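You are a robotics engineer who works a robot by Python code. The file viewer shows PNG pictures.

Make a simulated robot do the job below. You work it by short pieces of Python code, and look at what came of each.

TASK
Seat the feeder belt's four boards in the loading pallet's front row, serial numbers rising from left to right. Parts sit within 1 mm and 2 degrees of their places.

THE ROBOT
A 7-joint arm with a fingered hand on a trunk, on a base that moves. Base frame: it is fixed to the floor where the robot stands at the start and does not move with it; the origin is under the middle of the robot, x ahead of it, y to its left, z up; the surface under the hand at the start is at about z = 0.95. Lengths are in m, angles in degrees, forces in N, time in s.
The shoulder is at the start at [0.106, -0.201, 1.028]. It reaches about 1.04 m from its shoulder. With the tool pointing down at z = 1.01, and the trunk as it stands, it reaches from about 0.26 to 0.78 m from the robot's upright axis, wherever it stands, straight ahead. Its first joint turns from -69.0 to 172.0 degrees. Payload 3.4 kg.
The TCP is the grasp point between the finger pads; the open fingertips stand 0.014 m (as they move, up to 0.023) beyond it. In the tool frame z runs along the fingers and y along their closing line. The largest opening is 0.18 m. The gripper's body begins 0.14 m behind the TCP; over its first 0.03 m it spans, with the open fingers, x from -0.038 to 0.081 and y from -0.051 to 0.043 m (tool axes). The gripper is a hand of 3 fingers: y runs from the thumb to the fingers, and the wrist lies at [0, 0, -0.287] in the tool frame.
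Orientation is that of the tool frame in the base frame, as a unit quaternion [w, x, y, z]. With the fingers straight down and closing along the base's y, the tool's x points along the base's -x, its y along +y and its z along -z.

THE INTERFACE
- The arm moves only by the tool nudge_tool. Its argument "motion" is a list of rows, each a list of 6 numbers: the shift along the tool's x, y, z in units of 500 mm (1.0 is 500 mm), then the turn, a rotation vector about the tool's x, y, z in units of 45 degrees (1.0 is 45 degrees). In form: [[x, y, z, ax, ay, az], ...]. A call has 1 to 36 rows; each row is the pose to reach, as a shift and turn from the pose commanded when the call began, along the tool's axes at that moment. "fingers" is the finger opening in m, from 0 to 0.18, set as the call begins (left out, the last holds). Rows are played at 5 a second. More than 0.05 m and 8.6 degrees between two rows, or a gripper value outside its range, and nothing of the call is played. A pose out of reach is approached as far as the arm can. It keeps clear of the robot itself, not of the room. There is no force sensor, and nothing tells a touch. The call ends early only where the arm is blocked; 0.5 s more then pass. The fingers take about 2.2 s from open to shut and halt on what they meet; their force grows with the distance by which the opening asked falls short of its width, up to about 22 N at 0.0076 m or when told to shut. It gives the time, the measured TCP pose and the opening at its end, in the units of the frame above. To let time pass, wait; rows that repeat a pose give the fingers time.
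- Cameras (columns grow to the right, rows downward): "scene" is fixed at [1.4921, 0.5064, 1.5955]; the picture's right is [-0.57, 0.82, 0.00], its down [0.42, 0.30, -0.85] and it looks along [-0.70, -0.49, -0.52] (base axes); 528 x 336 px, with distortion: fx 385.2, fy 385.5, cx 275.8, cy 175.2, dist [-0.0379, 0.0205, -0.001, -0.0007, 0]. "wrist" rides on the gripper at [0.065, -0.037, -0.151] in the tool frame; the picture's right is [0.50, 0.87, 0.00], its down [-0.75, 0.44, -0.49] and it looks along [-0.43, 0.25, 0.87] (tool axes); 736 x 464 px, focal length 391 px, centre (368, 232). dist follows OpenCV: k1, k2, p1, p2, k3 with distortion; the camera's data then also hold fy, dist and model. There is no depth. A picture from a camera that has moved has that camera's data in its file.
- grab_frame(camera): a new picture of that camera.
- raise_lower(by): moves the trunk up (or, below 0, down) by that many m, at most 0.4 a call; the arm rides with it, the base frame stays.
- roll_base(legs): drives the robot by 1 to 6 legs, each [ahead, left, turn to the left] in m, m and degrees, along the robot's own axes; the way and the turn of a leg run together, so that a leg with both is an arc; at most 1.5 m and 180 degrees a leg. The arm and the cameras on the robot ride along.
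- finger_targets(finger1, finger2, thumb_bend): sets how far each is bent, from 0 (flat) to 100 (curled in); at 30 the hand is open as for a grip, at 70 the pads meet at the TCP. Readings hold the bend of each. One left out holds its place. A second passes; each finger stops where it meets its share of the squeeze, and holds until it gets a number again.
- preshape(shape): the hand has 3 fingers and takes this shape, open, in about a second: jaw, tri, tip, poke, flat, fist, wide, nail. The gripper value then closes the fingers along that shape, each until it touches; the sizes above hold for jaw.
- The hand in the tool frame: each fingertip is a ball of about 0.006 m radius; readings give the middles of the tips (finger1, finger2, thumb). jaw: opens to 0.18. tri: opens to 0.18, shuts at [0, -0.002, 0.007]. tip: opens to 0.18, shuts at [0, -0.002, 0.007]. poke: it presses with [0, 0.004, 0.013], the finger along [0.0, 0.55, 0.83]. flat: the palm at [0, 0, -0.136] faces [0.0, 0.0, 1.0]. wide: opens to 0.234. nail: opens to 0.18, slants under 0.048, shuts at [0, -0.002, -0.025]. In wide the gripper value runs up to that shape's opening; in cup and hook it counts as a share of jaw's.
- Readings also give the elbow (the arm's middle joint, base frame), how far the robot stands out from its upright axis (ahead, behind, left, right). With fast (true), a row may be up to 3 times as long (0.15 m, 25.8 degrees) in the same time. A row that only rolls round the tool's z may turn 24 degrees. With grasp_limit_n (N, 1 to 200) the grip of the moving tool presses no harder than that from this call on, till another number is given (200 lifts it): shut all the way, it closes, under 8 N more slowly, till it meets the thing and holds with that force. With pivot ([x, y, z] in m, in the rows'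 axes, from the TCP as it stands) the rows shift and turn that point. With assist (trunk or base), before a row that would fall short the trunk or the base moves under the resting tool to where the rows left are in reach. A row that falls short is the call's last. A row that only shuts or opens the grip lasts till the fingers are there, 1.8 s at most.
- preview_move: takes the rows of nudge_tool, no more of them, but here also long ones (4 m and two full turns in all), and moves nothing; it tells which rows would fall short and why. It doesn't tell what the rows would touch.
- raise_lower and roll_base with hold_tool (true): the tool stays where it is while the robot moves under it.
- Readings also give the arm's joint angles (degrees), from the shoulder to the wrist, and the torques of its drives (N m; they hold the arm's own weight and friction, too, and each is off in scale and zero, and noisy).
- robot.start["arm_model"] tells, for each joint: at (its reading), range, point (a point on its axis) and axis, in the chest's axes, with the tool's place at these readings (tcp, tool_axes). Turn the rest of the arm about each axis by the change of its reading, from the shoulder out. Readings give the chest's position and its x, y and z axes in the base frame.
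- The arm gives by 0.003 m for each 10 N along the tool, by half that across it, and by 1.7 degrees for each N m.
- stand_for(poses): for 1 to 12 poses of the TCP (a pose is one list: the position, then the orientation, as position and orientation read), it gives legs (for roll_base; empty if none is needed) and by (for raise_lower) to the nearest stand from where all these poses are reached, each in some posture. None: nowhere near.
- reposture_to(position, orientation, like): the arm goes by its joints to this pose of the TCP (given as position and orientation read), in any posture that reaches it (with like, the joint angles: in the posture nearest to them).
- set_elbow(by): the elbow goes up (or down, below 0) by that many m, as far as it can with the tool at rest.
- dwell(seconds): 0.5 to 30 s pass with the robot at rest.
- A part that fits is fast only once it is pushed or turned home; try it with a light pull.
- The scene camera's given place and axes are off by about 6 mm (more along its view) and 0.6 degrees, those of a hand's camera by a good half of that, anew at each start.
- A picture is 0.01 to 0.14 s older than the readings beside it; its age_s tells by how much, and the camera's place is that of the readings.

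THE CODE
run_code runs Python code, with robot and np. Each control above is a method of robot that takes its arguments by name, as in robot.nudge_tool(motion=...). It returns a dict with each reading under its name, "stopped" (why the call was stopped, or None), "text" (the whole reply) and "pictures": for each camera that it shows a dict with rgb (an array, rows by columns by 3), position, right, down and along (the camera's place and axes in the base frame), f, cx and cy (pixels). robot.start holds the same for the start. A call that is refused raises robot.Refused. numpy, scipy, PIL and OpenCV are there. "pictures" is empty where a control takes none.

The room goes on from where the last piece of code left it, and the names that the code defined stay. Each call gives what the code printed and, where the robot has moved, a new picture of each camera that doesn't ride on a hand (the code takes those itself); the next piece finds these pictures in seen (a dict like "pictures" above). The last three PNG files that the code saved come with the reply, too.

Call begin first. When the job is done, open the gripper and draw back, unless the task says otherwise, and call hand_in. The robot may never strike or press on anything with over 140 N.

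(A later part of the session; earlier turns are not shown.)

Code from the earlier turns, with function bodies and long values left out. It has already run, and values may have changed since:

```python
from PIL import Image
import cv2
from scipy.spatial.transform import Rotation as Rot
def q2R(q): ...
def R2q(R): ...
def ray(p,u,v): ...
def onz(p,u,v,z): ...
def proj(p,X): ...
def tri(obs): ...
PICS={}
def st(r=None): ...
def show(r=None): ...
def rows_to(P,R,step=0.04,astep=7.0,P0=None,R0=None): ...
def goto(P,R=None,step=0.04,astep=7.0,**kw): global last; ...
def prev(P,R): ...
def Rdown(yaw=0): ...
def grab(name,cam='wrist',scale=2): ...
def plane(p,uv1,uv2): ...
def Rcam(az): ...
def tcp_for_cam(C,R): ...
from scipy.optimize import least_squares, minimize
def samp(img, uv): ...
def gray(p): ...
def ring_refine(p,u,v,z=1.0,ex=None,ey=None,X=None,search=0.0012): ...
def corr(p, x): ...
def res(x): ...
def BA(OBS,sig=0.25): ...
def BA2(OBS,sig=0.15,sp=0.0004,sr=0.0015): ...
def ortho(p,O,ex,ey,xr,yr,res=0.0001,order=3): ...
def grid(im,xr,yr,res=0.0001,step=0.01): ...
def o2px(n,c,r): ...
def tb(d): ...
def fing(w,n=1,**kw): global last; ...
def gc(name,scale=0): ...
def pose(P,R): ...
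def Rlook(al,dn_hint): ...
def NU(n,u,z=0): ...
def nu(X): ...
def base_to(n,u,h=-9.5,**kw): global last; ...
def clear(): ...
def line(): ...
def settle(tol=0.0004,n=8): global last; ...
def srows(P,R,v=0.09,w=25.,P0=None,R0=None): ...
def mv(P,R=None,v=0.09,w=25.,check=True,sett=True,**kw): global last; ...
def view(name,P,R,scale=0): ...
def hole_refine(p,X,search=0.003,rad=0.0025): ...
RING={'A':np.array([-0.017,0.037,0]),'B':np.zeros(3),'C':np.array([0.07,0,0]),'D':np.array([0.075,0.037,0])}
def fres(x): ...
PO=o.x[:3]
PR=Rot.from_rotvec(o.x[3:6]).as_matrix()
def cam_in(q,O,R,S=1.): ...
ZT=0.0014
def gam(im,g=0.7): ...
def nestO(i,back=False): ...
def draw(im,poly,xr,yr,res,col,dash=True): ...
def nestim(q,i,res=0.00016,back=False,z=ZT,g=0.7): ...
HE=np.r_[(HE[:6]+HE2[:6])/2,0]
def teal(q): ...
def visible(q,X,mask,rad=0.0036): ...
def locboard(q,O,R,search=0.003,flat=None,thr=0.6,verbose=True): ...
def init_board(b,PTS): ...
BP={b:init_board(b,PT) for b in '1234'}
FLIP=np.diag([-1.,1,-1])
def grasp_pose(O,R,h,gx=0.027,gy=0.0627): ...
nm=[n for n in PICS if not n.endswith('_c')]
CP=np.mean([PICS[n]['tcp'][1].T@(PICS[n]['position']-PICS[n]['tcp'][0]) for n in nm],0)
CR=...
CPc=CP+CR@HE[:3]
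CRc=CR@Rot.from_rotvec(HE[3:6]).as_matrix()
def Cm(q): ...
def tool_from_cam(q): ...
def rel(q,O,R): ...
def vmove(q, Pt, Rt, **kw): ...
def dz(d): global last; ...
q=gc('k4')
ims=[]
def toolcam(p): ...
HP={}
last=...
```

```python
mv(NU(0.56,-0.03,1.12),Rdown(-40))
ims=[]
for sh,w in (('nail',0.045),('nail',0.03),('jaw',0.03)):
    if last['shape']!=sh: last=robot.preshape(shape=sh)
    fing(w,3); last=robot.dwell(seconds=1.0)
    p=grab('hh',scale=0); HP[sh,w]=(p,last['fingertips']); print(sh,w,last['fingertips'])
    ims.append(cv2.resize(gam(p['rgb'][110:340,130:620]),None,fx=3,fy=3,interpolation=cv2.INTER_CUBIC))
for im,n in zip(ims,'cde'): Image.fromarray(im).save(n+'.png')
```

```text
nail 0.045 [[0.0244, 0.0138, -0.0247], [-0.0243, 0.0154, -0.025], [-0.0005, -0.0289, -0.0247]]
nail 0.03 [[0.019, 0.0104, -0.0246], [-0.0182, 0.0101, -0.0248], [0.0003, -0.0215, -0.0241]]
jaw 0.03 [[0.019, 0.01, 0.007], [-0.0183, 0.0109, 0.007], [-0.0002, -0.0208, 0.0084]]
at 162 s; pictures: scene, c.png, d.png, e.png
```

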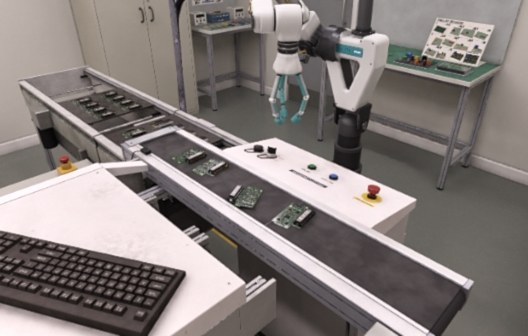

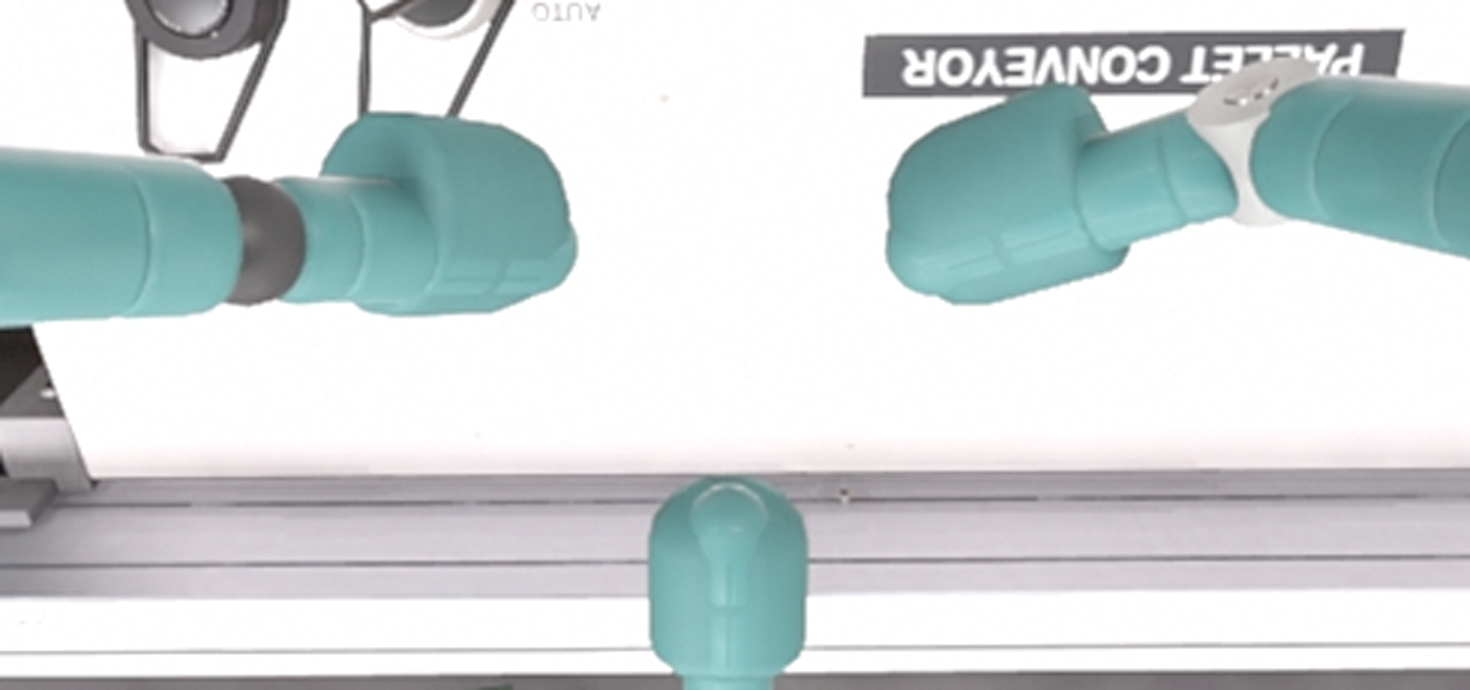

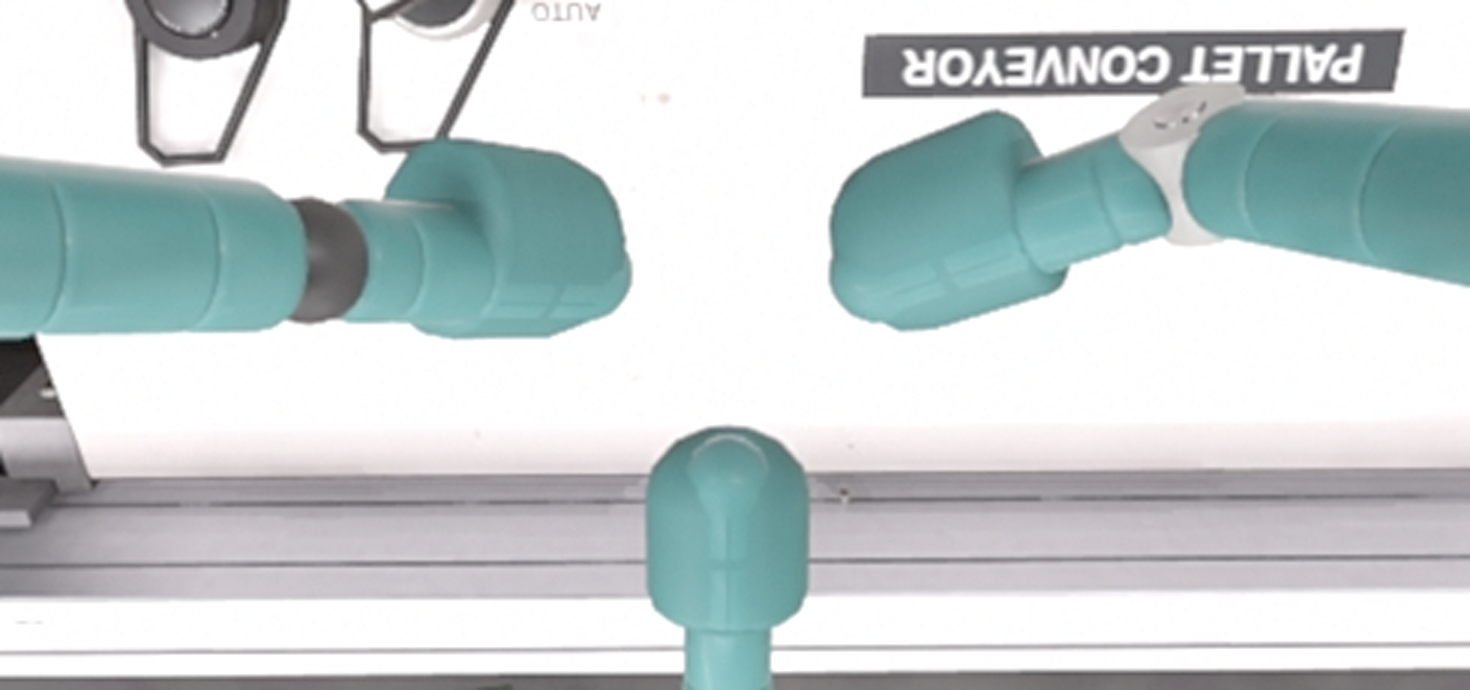

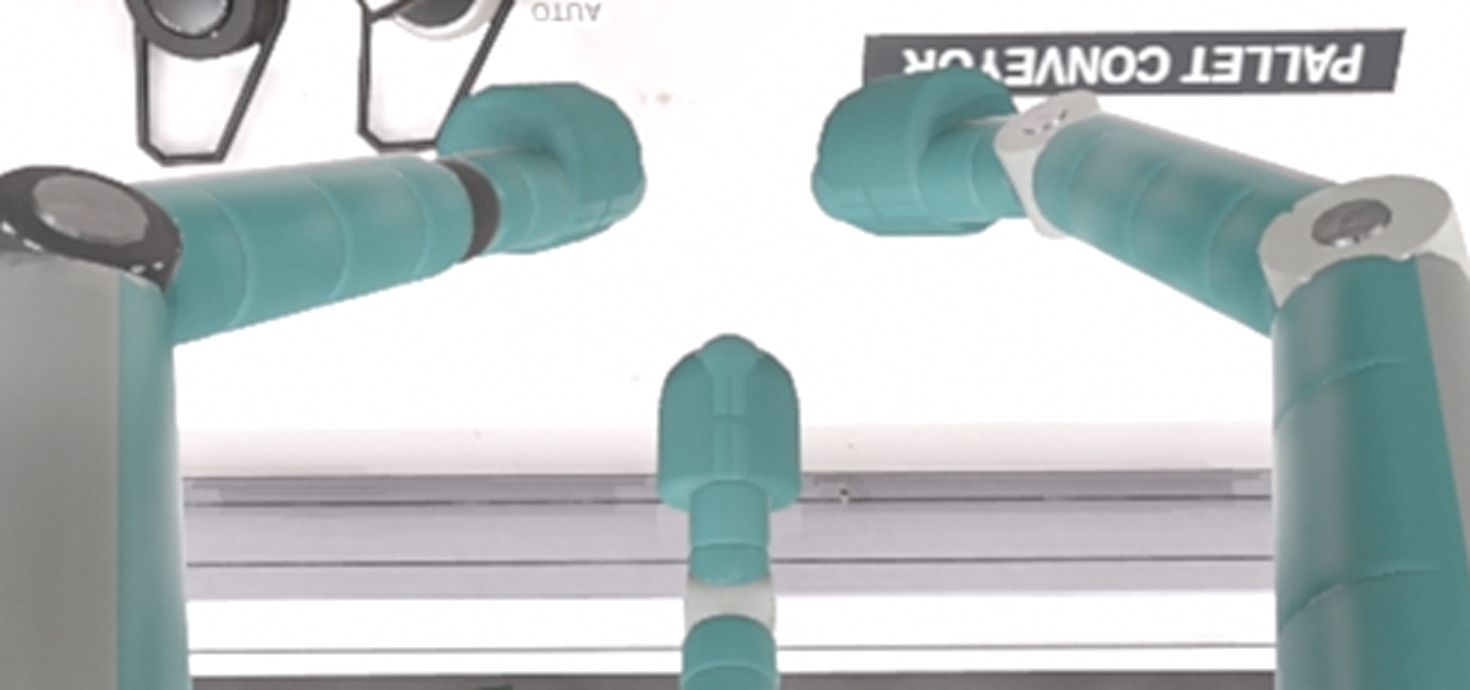

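```python
from scipy.spatial import ConvexHull
ANG=np.radians([30,150,270])
def fing_pts(x,th,r0,z0,ang):
    a,b,off,s0,s1,s2,k2,sb,ob,rb=x   # mm
    er=np.array([np.cos(ang),np.sin(ang),0]); ez=np.array([0,0,1.]); el=np.cross(ez,er)
    d=-er*np.sin(th)+ez*np.cos(th); o=er*np.cos(th)+ez*np.sin(th); T=er*r0+ez*z0
    t=np.linspace(0,2*np.pi,40,endpoint=False); pts=[]
    for s_,k in ((s0-2,0.8),(s0,1),(s1,1),((s1+s2)/2+0.2*(s2-s1),(1+k2)/2+0.08),(s2,k2)):
        pts.append(T+d*s_+o*off+k*(np.outer(np.cos(t),el)*a+np.outer(np.sin(t),o)*b))
    sph=Rot.random(1,random_state=0).apply(SPH)
    ball=np.vstack([T+d*sb+o*ob+rb*sph,T-d*30+o*ob+rb*sph])
    return np.vstack(pts),ball
i_=np.arange(300)+0.5; ph=np.arccos(1-2*i_/300); tt=np.pi*(1+5**.5)*i_; SPH=np.stack([np.cos(tt)*np.sin(ph),np.sin(tt)*np.sin(ph),np.cos(ph)],1)
def sd(uv,pts):
    h=ConvexHull(uv); return (pts@h.equations[:,:2].T+h.equations[:,2]).max(1)
sets=[('nail',0.03),('nail',0.045),('jaw',0.03)]; CONT={}
for key in sets:
    p,ft=HP[key]; im=cv2.resize(p['rgb'],None,fx=3,fy=3,interpolation=cv2.INTER_CUBIC).astype(int)
    m=((im[...,1]+im[...,2])/2-im[...,0]>22).astype(np.uint8); cs=np.vstack([c[:,0] for c in cv2.findContours(m,cv2.RETR_EXTERNAL,cv2.CHAIN_APPROX_NONE)[0] if len(c)>200]); cs=(cs+0.5)/3
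    T=toolcam(p)
    for j in range(3):
        c=proj(T,np.array(ft[j]))[0]; dd=cs-c
        lim={('nail',0):(-99,52),('nail',2):(-55,99),('jaw',0):(-99,50),('jaw',2):(-48,99)}.get((key[0],j))
        sel=(np.linalg.norm(dd,axis=1)<75)&(np.abs(dd[:,1])<50)&(dd[:,0]>lim[0])&(dd[:,0]<lim[1])&(dd[:,0]*(1 if j==0 else -1)>-25)&(dd[:,1]<25) if j!=1 else (np.abs(dd[:,0])<32)&(dd[:,1]>-40)&(dd[:,1]<42)
        CONT[key,j]=cs[sel][::4]
def unpack(y,i): return y[:10],y[10+i],sets[i][1]*500+6+y[13],(-25 if sets[i][0]=='nail' else 7)
def fres(y):
    r=[]
    for i,key in enumerate(sets):
        T=toolcam(HP[key][0]); T['position']=T['position']+y[14:17]*1e-3
        for j in range(3):
            A,B=fing_pts(*unpack(y,i),ANG[j]); r.append(np.minimum(sd(proj(T,A*1e-3),CONT[key,j]),sd(proj(T,B*1e-3),CONT[key,j])))
    return np.concatenate(r+[y[14:17]*3,y[13:14]*3])
y0=np.array([11,13,7,-16,2,7,0.6,2,2,6,1.2,1.15,0.6,0,0,0,0.])
o=least_squares(fres,y0,loss='soft_l1',f_scale=0.5,diff_step=1e-3,x_scale=np.r_[np.ones(6),0.1,1,1,1,.05,.05,.05,1,1,1,1]); y=o.x; print(y,np.degrees(y[10:13]),np.median(np.abs(o.fun)))
ims=[];side=np.full((500,1470,3),255,np.uint8)
for i,key in enumerate(sets):
    p=HP[key][0]; im=cv2.resize(gam(p['rgb']),None,fx=3,fy=3); T=toolcam(p); T['position']=T['position']+y[14:17]*1e-3
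    for j in range(3):
        for S in fing_pts(*unpack(y,i),ANG[j]):
            uv=proj(T,S*1e-3); cv2.polylines(im,[(uv[ConvexHull(uv).vertices]*3).astype(np.int32)],True,(255,0,0),1)
    if i!=1: ims.append(im[330:1020,390:1860][50:650])
    A,B=fing_pts(*unpack(y,i),0.); zl=A[:,2].max(); print(key,'lowest z',zl,'at r',A[A[:,2].argmax(),0],'inner r pad',A[:,0].min(),'h',zl-A[A[:,0].argmin(),2],'ball',B[:,0].min(),zl-B[B[:,0].argmin(),2])
    for S in (A,B):
        uv=np.stack([S[:,0]*8+20+490*i,450-(zl-S[:,2])*8],1); cv2.polylines(side,[uv[ConvexHull(uv).vertices].astype(np.int32)],True,(0,120,120),2)
    cv2.polylines(side,[np.array([[20+490*i+a*8,450-b*8] for a,b in ((0,0),(10.6,0),(10.6,7.7),(7.7,7.7),(7.7,11.3),(6,11.3),(6,13.5),(0,13.5))],np.int32)],True,(0,0,0),1)
Image.fromarray(np.vstack(ims)).save('c.png'); Image.fromarray(side).save('d.png')
```

```text
[ 11.4301   9.5789   6.8067 -17.1943  -1.0597   7.0747   0.1179  -0.166    1.1959   5.4384   0.9987   0.9023   0.6847  -0.9574   0.1842   0.017   -6.1891] [57.2209 51.699  39.2306] 0.9679981959568664
('nail', 0.03) lowest z -11.622035890682842 at r 23.145101627077516 inner r pad 16.51759133430602 h 10.292120430199176 ball 15.395041456965387 12.264509912719753
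('nail', 0.045) lowest z -11.982661313019307 at r 31.91801383235635 inner r pad 24.330887728059572 h 9.606620274998576 ball 22.97949120586934 11.983868406708346
('jaw', 0.03) lowest z 18.765667864564772 at r 27.12527086606566 inner r pad 17.6430099229032 h 7.741987021191086 ball 15.639341317651517 10.940062896250925
at 162 s; pictures: c.png, d.png
```

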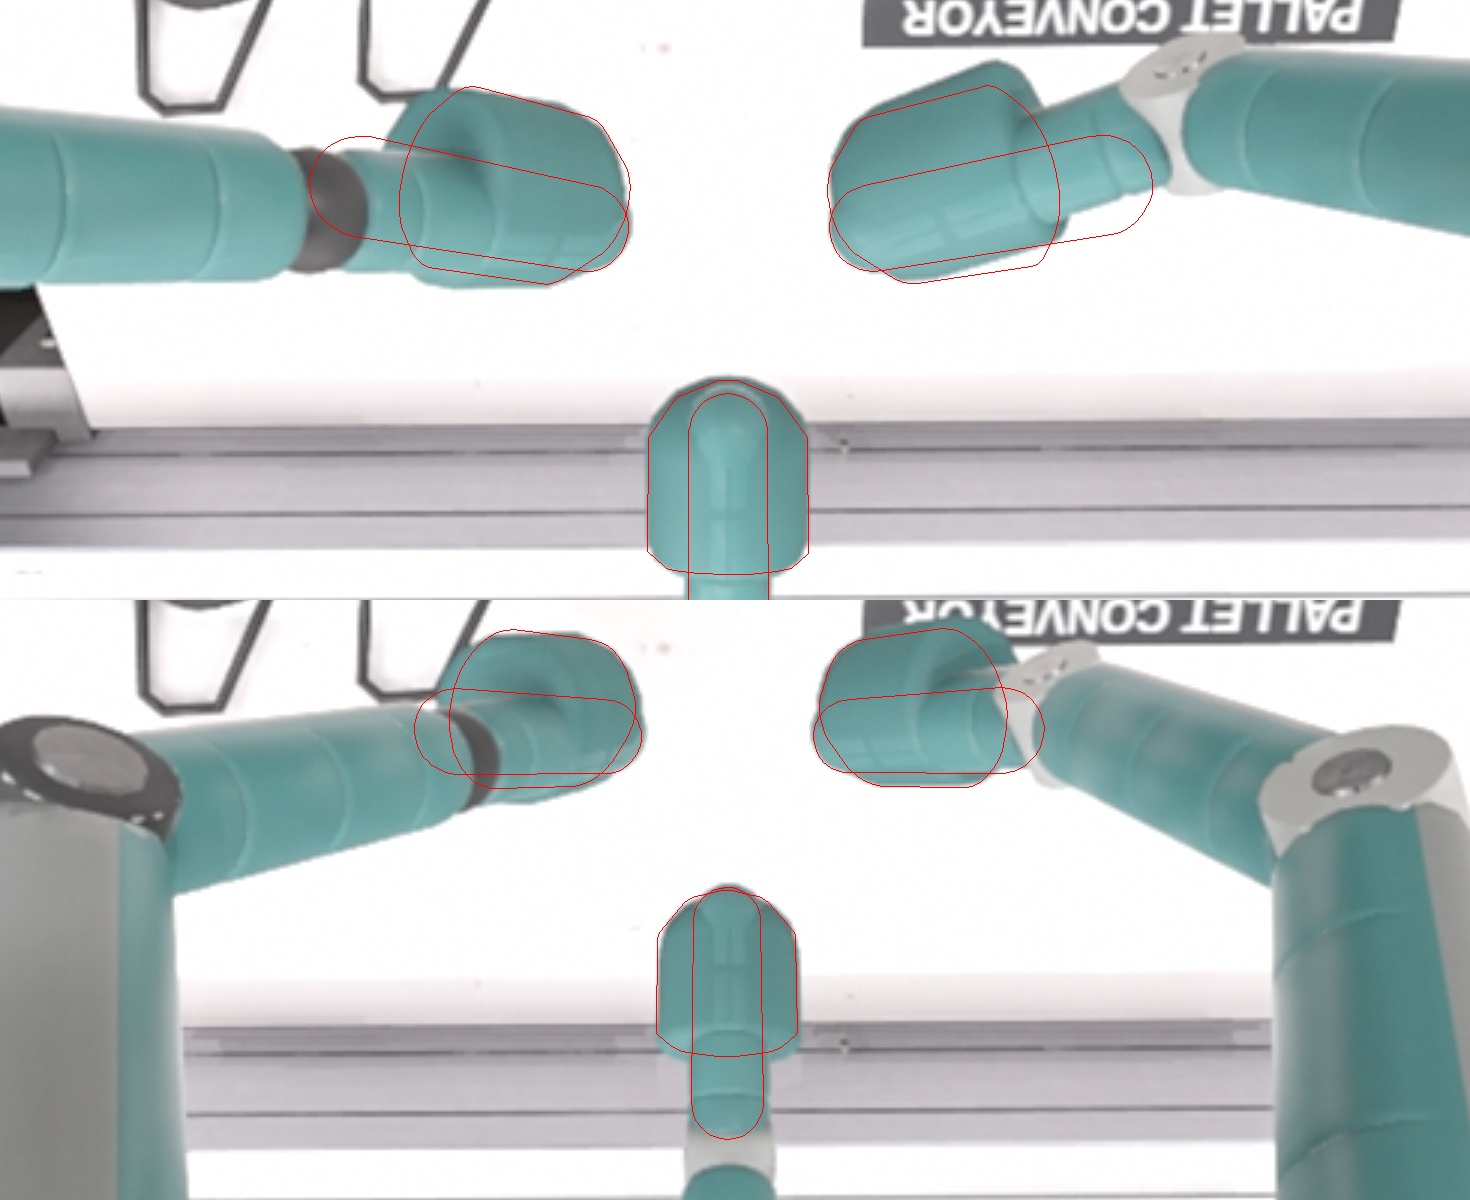

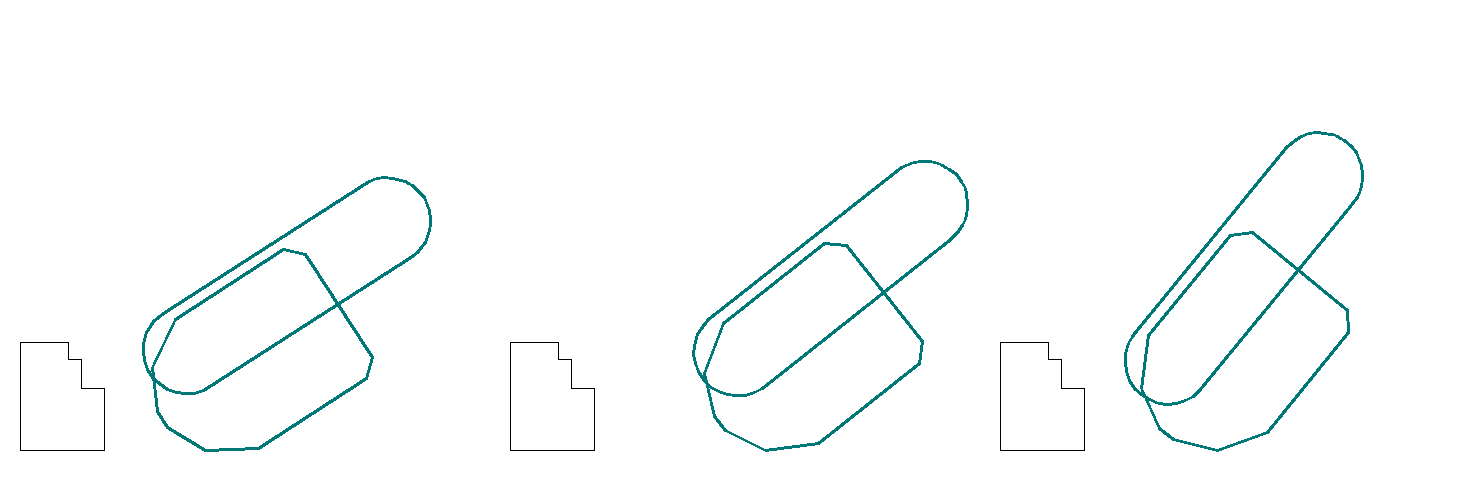

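```python
last=robot.preshape(shape='nail'); fing(0.047,3)
P,R=grasp_pose(*BP['1'],0.05); mv(P+[0,0,0.05],R); mv(*grasp_pose(*BP['1'],0.025))
q=gc('k5'); BP['1']=locboard(q,*BP['1'],flat=0.002); print(rel(q,*BP['1']),last['fingertips'])
vmove(q,*grasp_pose(*BP['1'],0.001,gy=0.063))
def feel(b,hmin,step=0.001,n=14,flat=0.002):
    global q
    hp=None
    for i in range(n):
        q=gc('k6'); BP[b]=locboard(q,*BP[b],flat=flat,verbose=False,search=0.002); t,a=rel(q,*BP[b])
        print(np.round(t,2),np.round(a,2),last['position'],last['joint torques'][:4])
        if hp is not None and hp-t[2]<step*1e3*0.35: print('touch?'); break
        if t[2]<hmin*1e3: break
        hp=t[2]; dz(step)
feel('1',-0.013,0.0012)
grab('k6',scale=2);
```

```text
rings {'A': np.float64(0.79), 'B': np.float64(0.73), 'D': np.float64(0.77)} res px 0.02 O [ 0.7374 -0.3623  1.0039] rpy [ 0.03 -0.04 -6.01]
(array([27.0548, 63.4624, 25.9428]), array([-0.2414,  0.0967,  0.0703])) [[0.0263, 0.0153, -0.0251], [-0.0271, 0.0154, -0.0255], [-0.0003, -0.0302, -0.0245]]
[27.04 64.46  0.82] [ 0.21 -0.17  0.07] [0.7705, -0.302, 1.0043] [29.23, -0.45, 6.48, -3.63]
[25.67 63.2  -0.07] [ 0.2  -0.18  0.07] [0.7687, -0.3027, 1.003] [28.63, -0.06, 6.46, -3.79]
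[25.65 62.17 -1.55] [ 0.1  -0.24  0.01] [0.7687, -0.304, 1.0011] [28.85, 0.02, 6.48, -3.97]
[26.27 62.12 -3.13] [ 0.15 -0.25  0.01] [0.7687, -0.3045, 1.0007] [29.17, -0.14, 6.54, -3.75]
[25.65 63.39 -4.34] [ 0.14 -0.2   0.03] [0.7689, -0.3022, 0.9993] [28.82, 0.11, 6.64, -3.7]
[25.66 63.32 -4.26] [ 0.16 -0.18  0.03] [0.7689, -0.3023, 0.9994] [28.88, -0.12, 6.61, -3.83]
touch?
at 180 s; pictures: scene, k6.png
```

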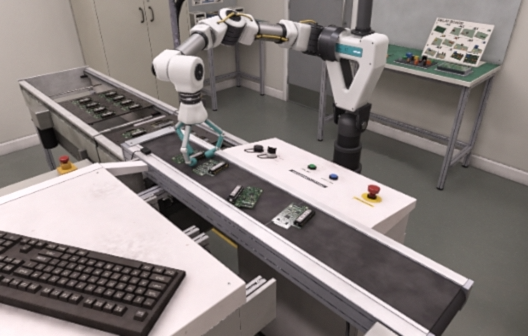

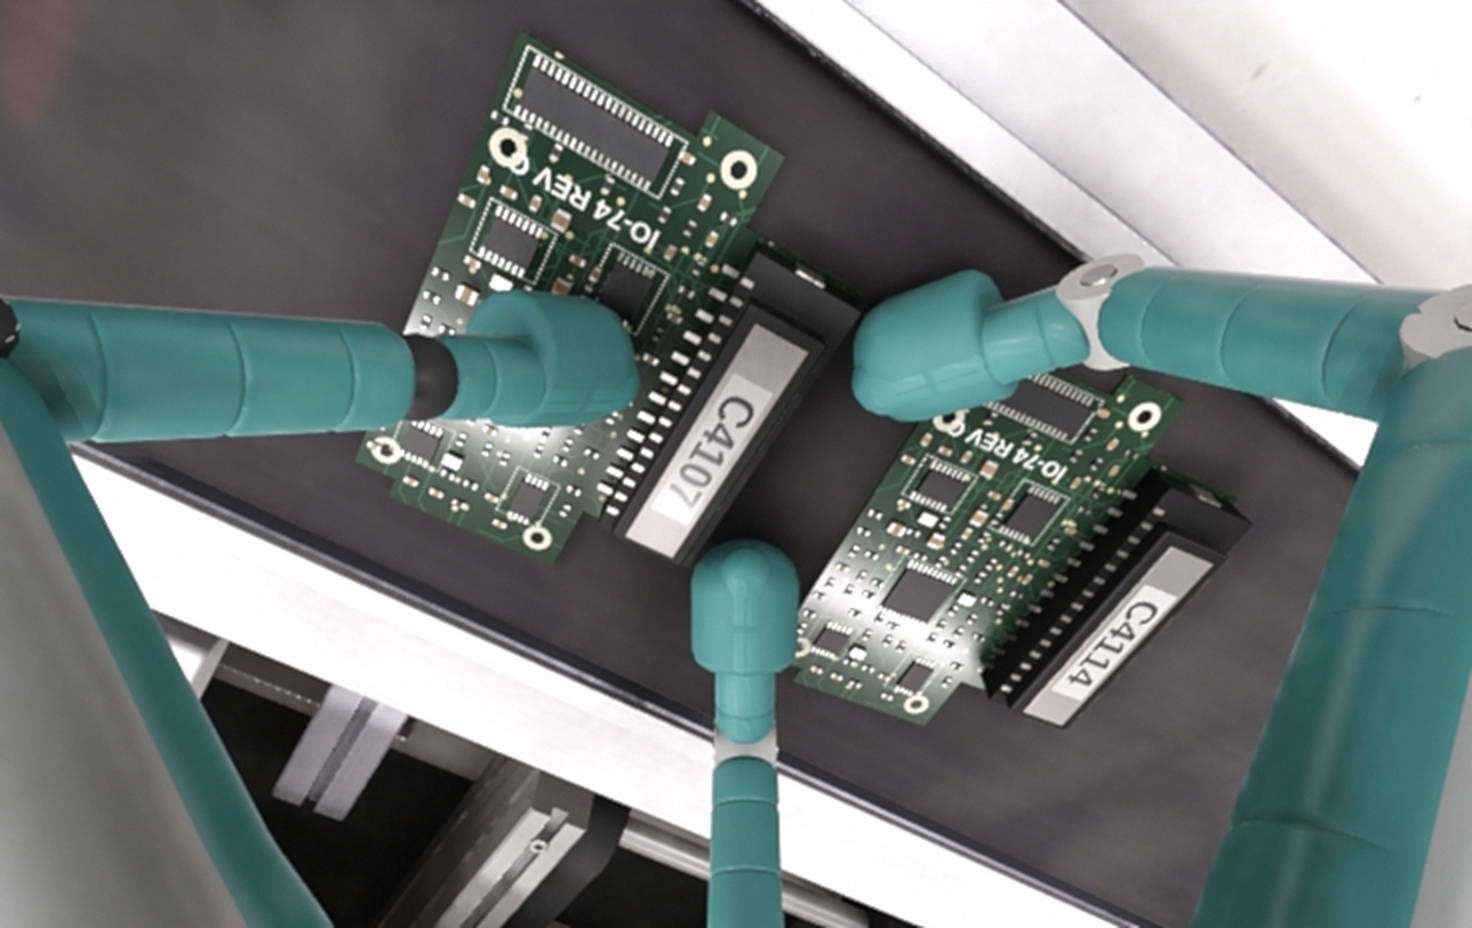

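```python
def feel(b,hmin,step=0.001,n=14,flat=0.002):
    global q
    h0=None
    for i in range(n):
        q=gc('k6'); BP[b]=locboard(q,*BP[b],flat=flat,verbose=False,search=0.002); t,a=rel(q,*BP[b])
        print(np.round(t,2),np.round(a,2),last['position'],last['joint torques'][:4])
        if h0 is None: h0=t[2]
        if t[2]-(h0-i*step*1e3)>1.5: print('touch'); break
        if t[2]<hmin*1e3 or i==n-1: break
        dz(step)
feel('1',-0.013,0.001,n=7)
```

```text
[25.66 63.33 -4.26] [ 0.16 -0.18  0.03] [0.7689, -0.3023, 0.9994] [28.88, -0.12, 6.61, -3.83]
[25.55 62.24 -5.74] [ 0.17 -0.22  0.02] [0.7687, -0.3035, 0.9971] [28.84, 0.27, 6.39, -3.77]
[25.58 62.66 -6.1 ] [ 0.15 -0.22  0.02] [0.7687, -0.303, 0.9968] [28.94, -0.53, 6.48, -3.73]
[25.55 62.09 -7.81] [ 0.13 -0.24  0.03] [0.769, -0.3033, 0.9963] [28.58, -0.12, 6.48, -3.9]
[26.2  61.75 -8.12] [ 0.14 -0.18  0.02] [0.7697, -0.3034, 0.9953] [28.92, -0.57, 6.46, -3.61]
[26.18 62.15 -8.88] [ 0.04 -0.24  0.02] [0.7704, -0.3036, 0.9931] [26.55, -1.44, 6.03, -3.27]
[26.08 62.44 -9.48] [-0.06 -0.25  0.02] [0.7699, -0.3043, 0.9943] [26.82, -1.24, 5.9, -2.99]
at 187 s; pictures: scene
```

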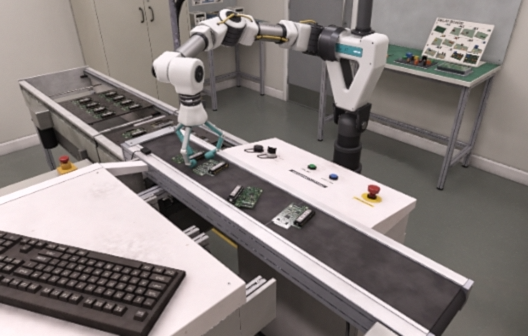

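```python
dz(-0.001)
q=gc('k7'); BP['1']=locboard(q,*BP['1'],flat=0.002,search=0.002); print(rel(q,*BP['1']),last['joint torques'])
fing(0.0,1,grasp_limit_n=7); last=robot.dwell(seconds=1.5)
print(last['opening'],last['fingertips'],last['joint torques'])
q=gc('k8',2); BP['1']=locboard(q,*BP['1'],search=0.004); print(rel(q,*BP['1']))
```

```text
rings {'A': np.float64(0.78), 'B': np.float64(0.74), 'C': np.float64(0.72), 'D': np.float64(0.79)} res px 0.17 O [ 0.7361 -0.3626  1.004 ] rpy [ 0.04  0.07 -6.02]
(array([26.1066, 62.4178, -8.375 ]), array([ 0.0243, -0.2581, -0.0046])) [28.01, -0.89, 5.99, -3.51, 0.52, -0.36, 0.01]
0.0247 [[0.0138, 0.0091, -0.0262], [-0.012, 0.0085, -0.0261], [0.0007, -0.0213, -0.025]] [29.29, 0.18, 6.56, -3.48, 0.64, -0.21, 0.0]
  rings {'A': np.float64(0.79), 'B': np.float64(0.74), 'D': np.float64(0.79)} res px 0.0 O [ 0.7369 -0.3637  1.0045] rpy [-0.24  0.13 -6.47]
(array([26.5235, 63.9745, -9.3827]), array([ 0.474 , -0.3667,  0.4973]))
at 191 s; pictures: scene, k8.png
```

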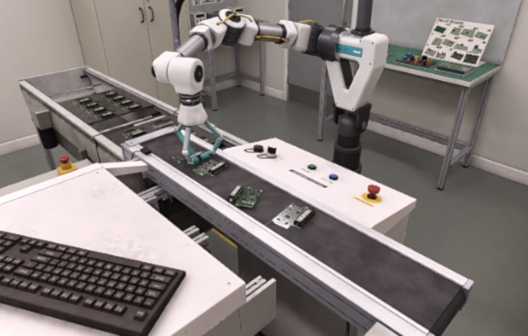

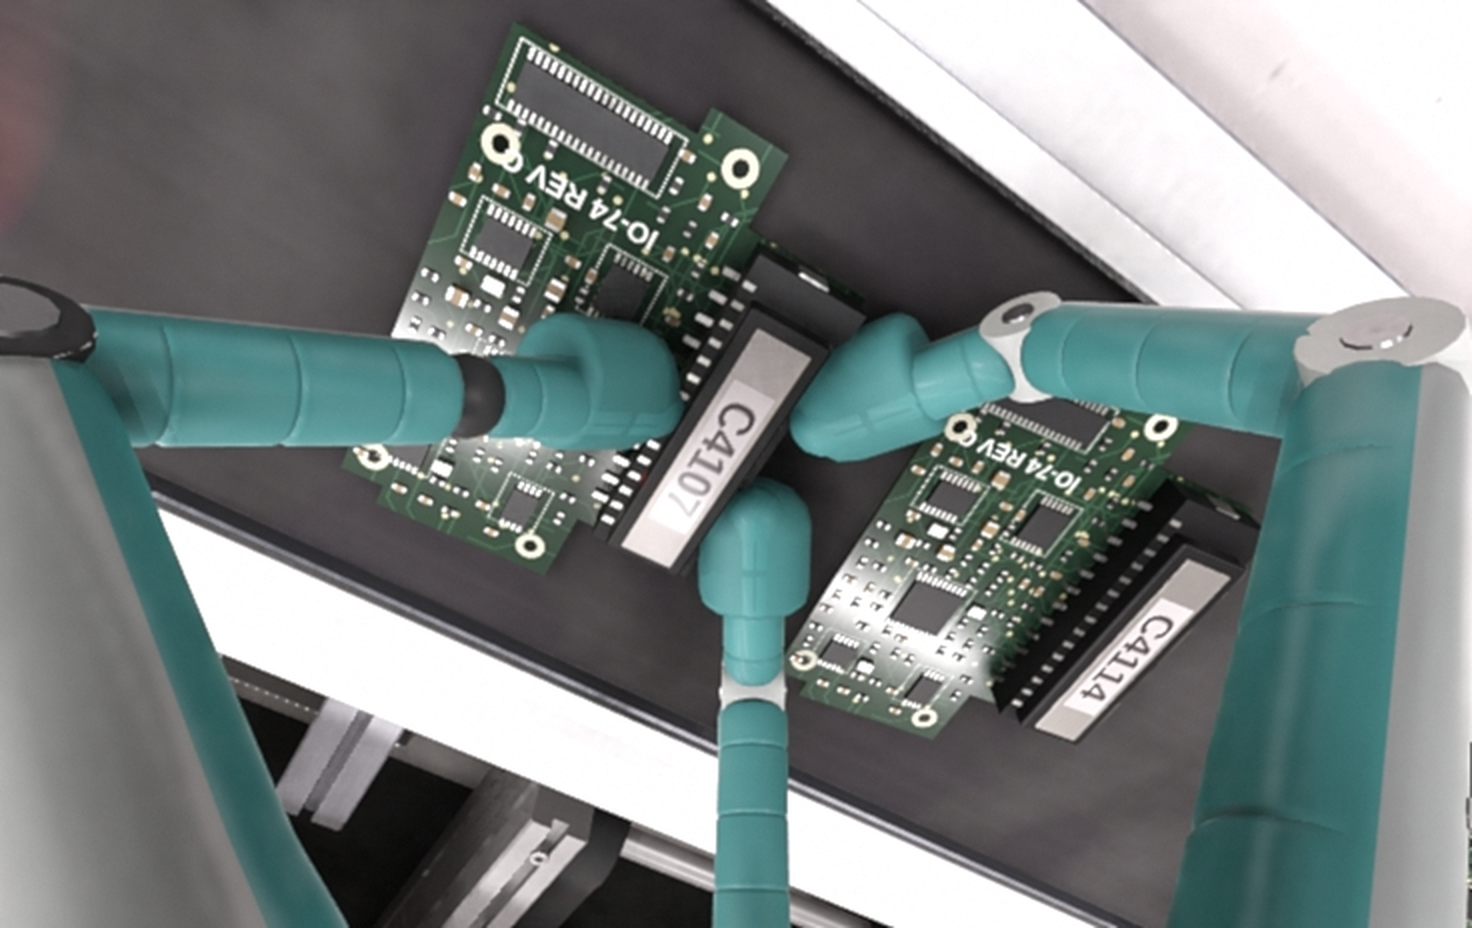

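```python
def inhand(q,O,R):
    P,Rt=tool_from_cam(q); return Rt.T@(O-P),Rt.T@R
def held(q,H,**kw):
    P,Rt=tool_from_cam(q); O,R=locboard(q,P+Rt@H[0],Rt@H[1],**kw); return O,R,inhand(q,O,R)
H=inhand(q,*BP['1'])
mv(st()[0]+[0,0,0.015],v=0.02)
q=gc('k9',2); print(last['opening'],last['fingertips'])
O,R,H=held(q,H,search=0.004); print(rel(q,O,R))
```

```text
0.0246 [[0.0146, 0.0092, -0.0258], [-0.0119, 0.0079, -0.0255], [0.0007, -0.0213, -0.025]]
  rings {'A': np.float64(0.79), 'B': np.float64(0.74), 'D': np.float64(0.8)} res px 0.0 O [ 0.7349 -0.3638  1.0185] rpy [-0.9   0.63 -6.69]
(array([26.4701, 64.171 , -9.0275]), array([ 1.053 , -0.7721,  0.7172]))
at 193 s; pictures: scene, k9.png
```

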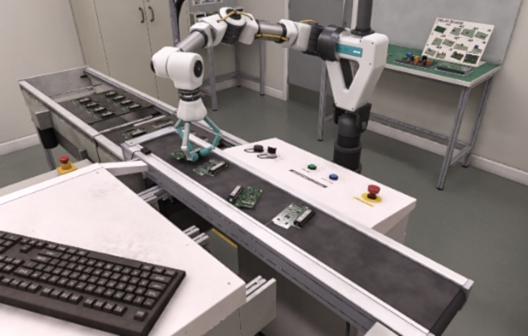

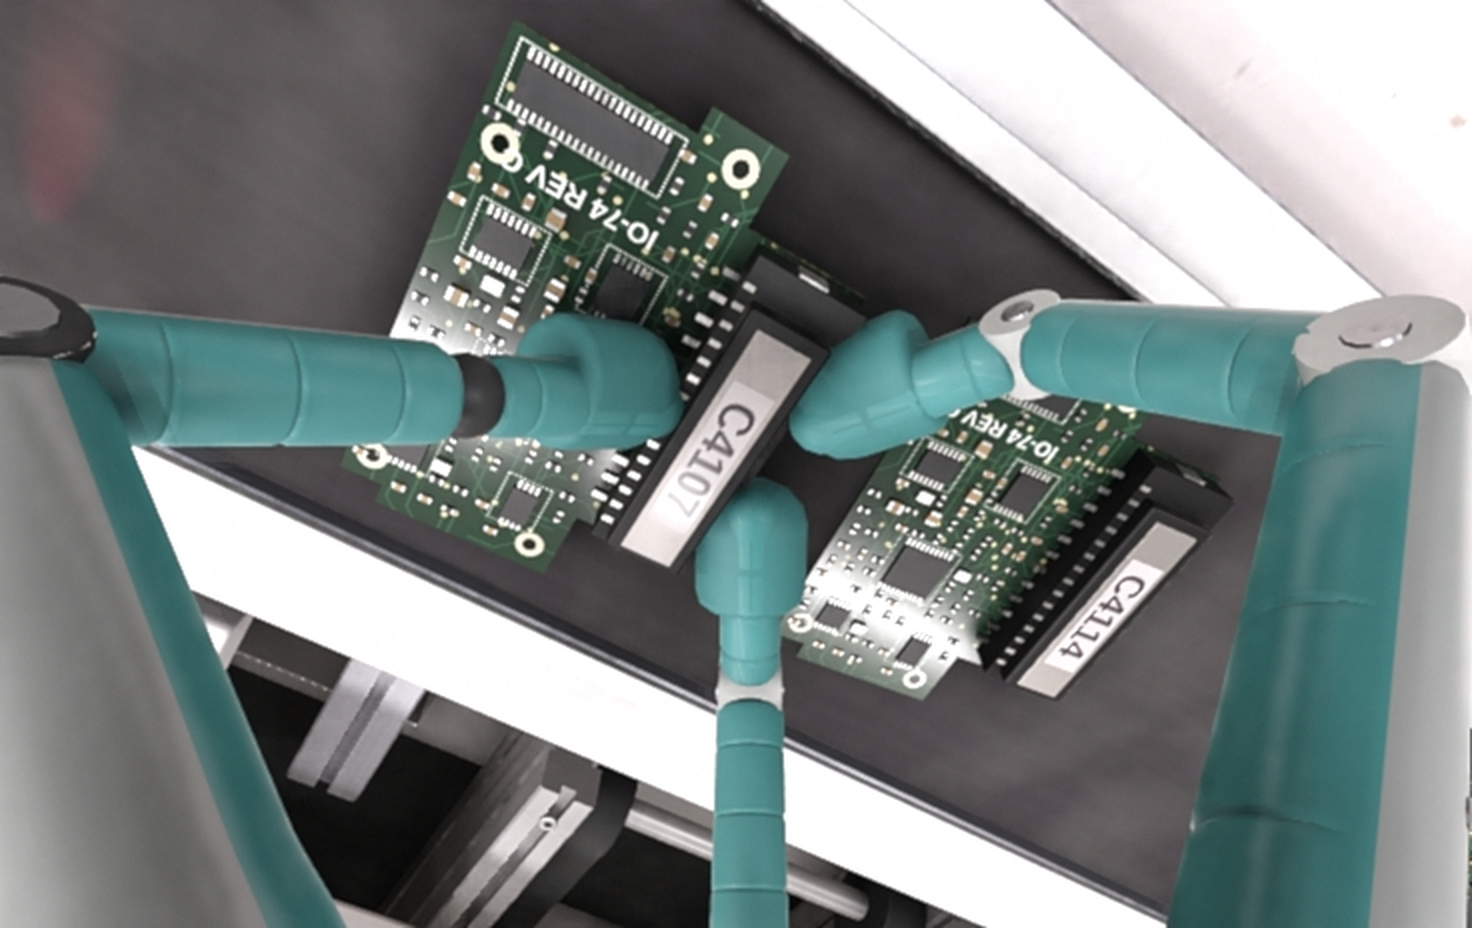

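```python
last=robot.dwell(seconds=4); q=gc('k9'); O,R,H=held(q,H); print(rel(q,O,R))
FEAT={}
for i in range(1,5):
    for k,X in RING.items(): FEAT['%d%s'%(i+4,k)]=nestO(i,True)+X
FEAT.update({'H1':np.array([-0.2031,-0.01895,ZT]),'H2':np.array([-0.2031,-0.219,ZT]),'H3':np.array([-0.032,-0.066,ZT]),'H4':np.array([0.1242,-0.01895,ZT]),'H5':np.array([0.1242,-0.219,ZT])})
def locpal(q,search=0.003,verbose=True,excl=()):
    # returns the camera in the pallet's frame
    global PO
    c0=cam_in(q,PO,PR); c=c0; mask=teal(q); x=np.zeros(6)
    for it in range(2):
        ob={}
        for k,X in FEAT.items():
            if k in excl or not visible(c,X,mask,0.0045 if k[0]=='H' else 0.0036): continue
            sr=search if it==0 else 0.0008
            uv,sc=hole_refine(c,X,search=sr) if k[0]=='H' else ring_refine(c,0,0,X=X,search=sr)
            if sc>(0.85 if k[0]=='H' else 0.6): ob[k]=uv
        if len(ob)<3: raise RuntimeError('pallet features: %s'%list(ob))
        XX=np.array([FEAT[k] for k in ob]); UV=np.array(list(ob.values()))
        def res(x): return np.r_[((proj(corr(c0,x),XX)-UV)/0.08).ravel(),x[:3]/0.003,x[3:]/0.004]
        o=least_squares(res,x,x_scale=1e-3,loss='cauchy',f_scale=2.5); x=o.x; c=corr(c0,x)
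    e=np.linalg.norm(o.fun[:2*len(ob)].reshape(-1,2),axis=1)*0.08
    if verbose: print('  pallet',{k:float(round(v,2)) for k,v in zip(ob,e)},'dx',np.round(x[:3]*1e3,1),np.round(np.degrees(x[3:]),2))
    return c
BC=np.array([0.029,0.032,0])
def err(O,R,i): return np.round((O+R@BC-nestO(i)-BC)*1e3,2),np.round(Rot.from_matrix(R).as_euler('xyz',degrees=True),2)
def tool_for(Ob,Rb,H):
    Rt=Rb@H[1].T; return Ob-Rt@H[0],Rt
def above(i,h,H):
    P,R=tool_for(nestO(i)+[0,0,h],np.eye(3),H); return PO+PR@P,PR@R
mv(st()[0]+[0,0,0.06],v=0.06)
P,R=above(1,0.24,H); print(nu(P)); mv(P,R,v=0.07); clear()
mv(*above(1,0.035,H),v=0.06); clear()
q=gc('m1',2); c=locpal(q); O,R,H=held(c,H); print(err(O,R,1),rel(c,O,R))
```

```text
rings {'A': np.float64(0.79), 'B': np.float64(0.73), 'D': np.float64(0.78)} res px 0.0 O [ 0.7353 -0.3643  1.0174] rpy [-0.29  0.3  -5.95]
(array([26.7033, 64.2154, -8.989 ]), array([ 0.4484, -0.4345, -0.0067]))
[ 0.5567 -0.5152  1.074 ]
  pole dist forearm 0.292 tcp 0.429 tcp nu [ 0.5566 -0.5144  1.072 ] elbow nu [ 0.2292 -0.6538  1.314 ]
  pole dist forearm 0.287 tcp 0.429 tcp nu [ 0.558  -0.5142  0.8703] elbow nu [ 0.2434 -0.654   1.2672]
  pallet {'5A': 0.05, '5B': 0.08, '5C': 0.15, '5D': 0.1, '6A': 0.02} dx [ 0.   0.6 -0.8] [-0.   -0.09  0.06]
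  rings {'A': np.float64(0.8), 'B': np.float64(0.77), 'D': np.float64(0.77)} res px 0.0 O [-0.1466  0.0007  0.0381] rpy [-1.25  0.03  0.14]
(array([ 1.29,  0.72, 37.41]), array([-1.25,  0.03,  0.14])) (array([26.7789, 64.3654, -8.5726]), array([ 1.6756, -0.8949, -0.2707]))
at 211 s; pictures: scene, m1.png
```

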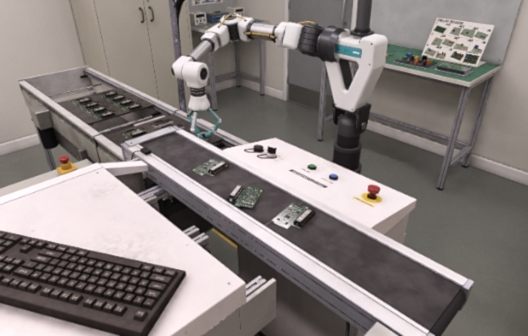

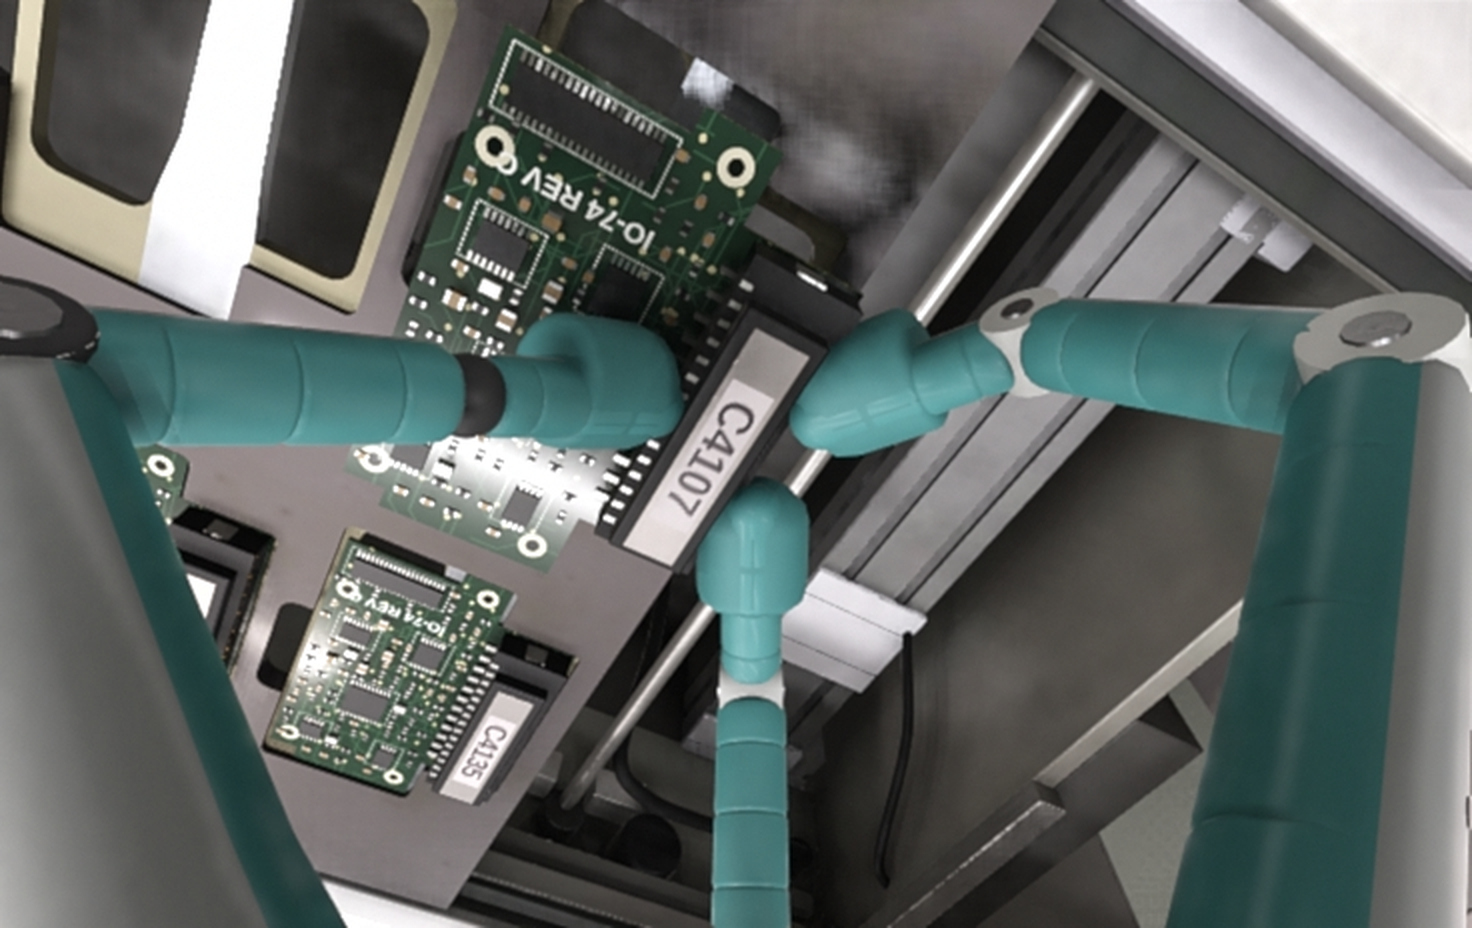

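```python
TX=(-0.027,0.085);TY=(-0.009,0.073);TR=0.00015
def tgray(im): return cv2.GaussianBlur(np.sqrt(im[...,0].astype(np.float32)),(0,0),1.0)
def ortho_mask(q,O,R,z):
    q2=dict(q); q2['rgb']=(teal(q)*255).astype(np.uint8); return ortho(q2,O+R[:,2]*z,R[:,0],R[:,1],TX,TY,TR)>20
qT=PICS['k7_c']; OT,RT=locboard(qT,np.array([0.7361,-0.3626,1.004]),Rot.from_euler('z',-6.02,degrees=True).as_matrix(),flat=0.001,search=0.002)
def to_px(x,y): return (x-TX[0])/TR-0.5,(TY[1]-y)/TR-0.5
def to_xy(c,r): return TX[0]+(c+0.5)*TR,TY[1]-(r+0.5)*TR
TEMP={z:tgray(ortho(qT,OT+RT[:,2]*z,RT[:,0],RT[:,1],TX,TY,TR)) for z in (0,0.0136)}
m0=ortho_mask(qT,OT,RT,0); ok=np.zeros(m0.shape,np.uint8)
cv2.fillPoly(ok,[np.array([to_px(*p_) for p_ in [(-0.018,-0.005),(0.076,-0.005),(0.076,0.004),(0.081,0.004),(0.081,0.043),(-0.023,0.043),(-0.023,0.028),(-0.018,0.028)]],np.int32)],255)
ok[m0]=0; HW=16; ok=cv2.erode(ok,np.ones((2*HW+3,2*HW+3),np.uint8))
gf=cv2.goodFeaturesToTrack(TEMP[0],70,0.03,28,mask=ok,blockSize=21)[:,0].round().astype(int)
PATCH=[(0,c_,r_) for c_,r_ in gf]+[(0.0136,*np.round(to_px(x,y)).astype(int)) for x,y in ((0.0018,0.051),(0.0554,0.051),(0.0554,0.063),(0.0018,0.063))]
print(len(PATCH))
def track(q,O,R,flat=None,z0=None,verbose=True,rings=True):
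    if rings:
        try: O,R=locboard(q,O,R,flat=flat or 0.02,verbose=False,search=0.003)
        except RuntimeError as e: print('  ',e)
    for it in range(2):
        cur={z:tgray(ortho(q,O+R[:,2]*z,R[:,0],R[:,1],TX,TY,TR)) for z in TEMP}; mk={z:ortho_mask(q,O,R,z) for z in TEMP}
        XX=[];UV=[];S=10 if it==0 else 5
        for z,c_,r_ in PATCH:
            hw=HW if z==0 else 11
            if mk[z][r_-hw:r_+hw+1,c_-hw:c_+hw+1].any(): continue
            m=cv2.matchTemplate(cur[z][r_-hw-S:r_+hw+S+1,c_-hw-S:c_+hw+S+1],TEMP[z][r_-hw:r_+hw+1,c_-hw:c_+hw+1],cv2.TM_CCOEFF_NORMED)
            j,i=np.unravel_index(m.argmax(),m.shape)
            if m[j,i]<0.8 or min(i,j)==0 or max(i,j)==2*S: continue
            di=0.5*(m[j,i-1]-m[j,i+1])/(m[j,i-1]-2*m[j,i]+m[j,i+1]); dj=0.5*(m[j-1,i]-m[j+1,i])/(m[j-1,i]-2*m[j,i]+m[j+1,i])
            XX.append([*to_xy(c_,r_),z]); UV.append(proj(q,O+R@np.array([*to_xy(c_+i+di-S,r_+j+dj-S),z]))[0])
        XX=np.array(XX);UV=np.array(UV); C0=O+R@BC; R0=R
        def pose_(x):
            R2=Rot.from_rotvec(x[3:]).as_matrix()@R0; return C0+x[:3]-R2@BC,R2
        def res(x):
            O2,R2=pose_(x); r=[((proj(q,O2+XX@R2.T)-UV)/0.12).ravel()]
            if flat: r.append(R2[:2,2]/flat)
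            if z0 is not None: r.append([((O2+R2@BC)[2]-z0)/0.00002])
            return np.concatenate(r)
        o=least_squares(res,np.zeros(6),x_scale=1e-3,loss='soft_l1',f_scale=1.5); O,R=pose_(o.x)
    if verbose: print('  patches',len(XX),'top',int((XX[:,2]>0).sum()),'med px %.2f'%(np.median(np.abs(o.fun[:2*len(XX)]))*0.12))
    return O,R
def held(q,H,**kw):
    P,Rt=tool_from_cam(q); O,R=track(q,P+Rt@H[0],Rt@H[1],**kw); return O,R,inhand(q,O,R)
for n in ('k6','k7','k8','k9','m1'):
    qq=PICS[n+'_c']; O_,R_,_=held(qq,H); print(n,rel(qq,O_,R_),Rot.from_matrix(R_).as_euler('xyz',degrees=True))
O,R,H=held(c,H); print(err(O,R,1))
```

```text
rings {'A': np.float64(0.78), 'B': np.float64(0.74), 'C': np.float64(0.72), 'D': np.float64(0.79)} res px 0.2 O [ 0.7361 -0.3626  1.004 ] rpy [ 0.01  0.04 -6.02]
69
  patches 68 top 4 med px 0.03
k6 (array([26.0758, 62.4394, -9.4858]), array([-0.0495, -0.2476,  0.0288])) [ 0.0261  0.073  -6.0134]
  patches 69 top 4 med px 0.00
k7 (array([26.0911, 62.4226, -8.3235]), array([ 0.0543, -0.2252, -0.0011])) [ 0.0129  0.0373 -6.021 ]
  patches 60 top 3 med px 0.03
k8 (array([26.5015, 63.9846, -9.1116]), array([ 0.721 , -0.2316,  0.466 ])) [-0.4838 -0.0072 -6.4436]
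  patches 60 top 3 med px 0.03
k9 (array([26.6782, 64.2069, -8.7768]), array([ 0.6126, -0.3195, -0.0434])) [-0.4541  0.185  -5.9186]
  patches 47 top 3 med px 0.09
m1 (array([26.7272, 64.357 , -8.321 ]), array([ 1.8504, -0.7767, -0.3074])) [-1.4064 -0.0791 -9.177 ]
  patches 47 top 3 med px 0.09
(array([ 1.34,  0.75, 37.26]), array([-1.43, -0.09,  0.18]))
at 211 s; pictures: none, as the robot has not moved
```

```python
def meas(i,name='m',scale=0,verbose=False,**kw):
    global q,c,O,R,H
    q=gc(name,scale); c=locpal(q,verbose=verbose); O,R,H=held(c,H,verbose=verbose,**kw); e=err(O,R,i)
    print('t',last['t'],'err',e[0],'rpy',e[1],'grip',np.round(rel(c,O,R)[0],1),np.round(rel(c,O,R)[1],1),'tq',last['joint torques'][:4]); return e
def step_to(i,h,off=(0,0),gain=1.,rot=True,n=3):
    # relative move that takes the held board to height h over nest i
    global last
    Pc,Rc=tool_from_cam(c); Rb=np.eye(3) if rot else R
    Pt,Rt=tool_for(nestO(i)+BC+[off[0],off[1],h]-Rb@BC,Rb,H)
    d=Rc.T@(Pt-Pc)*gain; rv=np.degrees(Rot.from_matrix(Rc.T@Rt).as_rotvec())*gain
    n=max(n,int(np.ceil(np.linalg.norm(d)/0.004))); ss=(1-np.cos(np.pi*np.arange(1,n+1)/n))/2
    last=robot.nudge_tool(motion=[list(d*t/0.5)+list(rv*t/45) for t in ss])
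    if last['stopped']: print('STOPPED',last['stopped'])
    last=robot.dwell(seconds=0.6)
step_to(1,0.012); meas(1,verbose=True)
step_to(1,0.006); meas(1); step_to(1,0.006); meas(1,'m2',2,verbose=True)
Image.fromarray(nestim(c,1,res=0.0001,g=0.55)).save('c.png')
```

```text
Traceback (most recent call last):
  File "code46", line 16, in <module>
    step_to(1,0.012); meas(1,verbose=True)
                      ~~~~^^^^^^^^^^^^^^^^
  File "code46", line 4, in meas
    q=gc(name,scale); c=locpal(q,verbose=verbose); O,R,H=held(c,H,verbose=verbose,**kw); e=err(O,R,i)
                        ~~~~~~^^^^^^^^^^^^^^^^^^^
  File "code44", line 18, in locpal
    if len(ob)<3: raise RuntimeError('pallet features: %s'%list(ob))
                  ^^^^^^^^^^^^^^^^^^^^^^^^^^^^^^^^^^^^^^^^^^^^^^^^^^
RuntimeError: pallet features: ['5A', '5D']
at 213 s; pictures: scene
```

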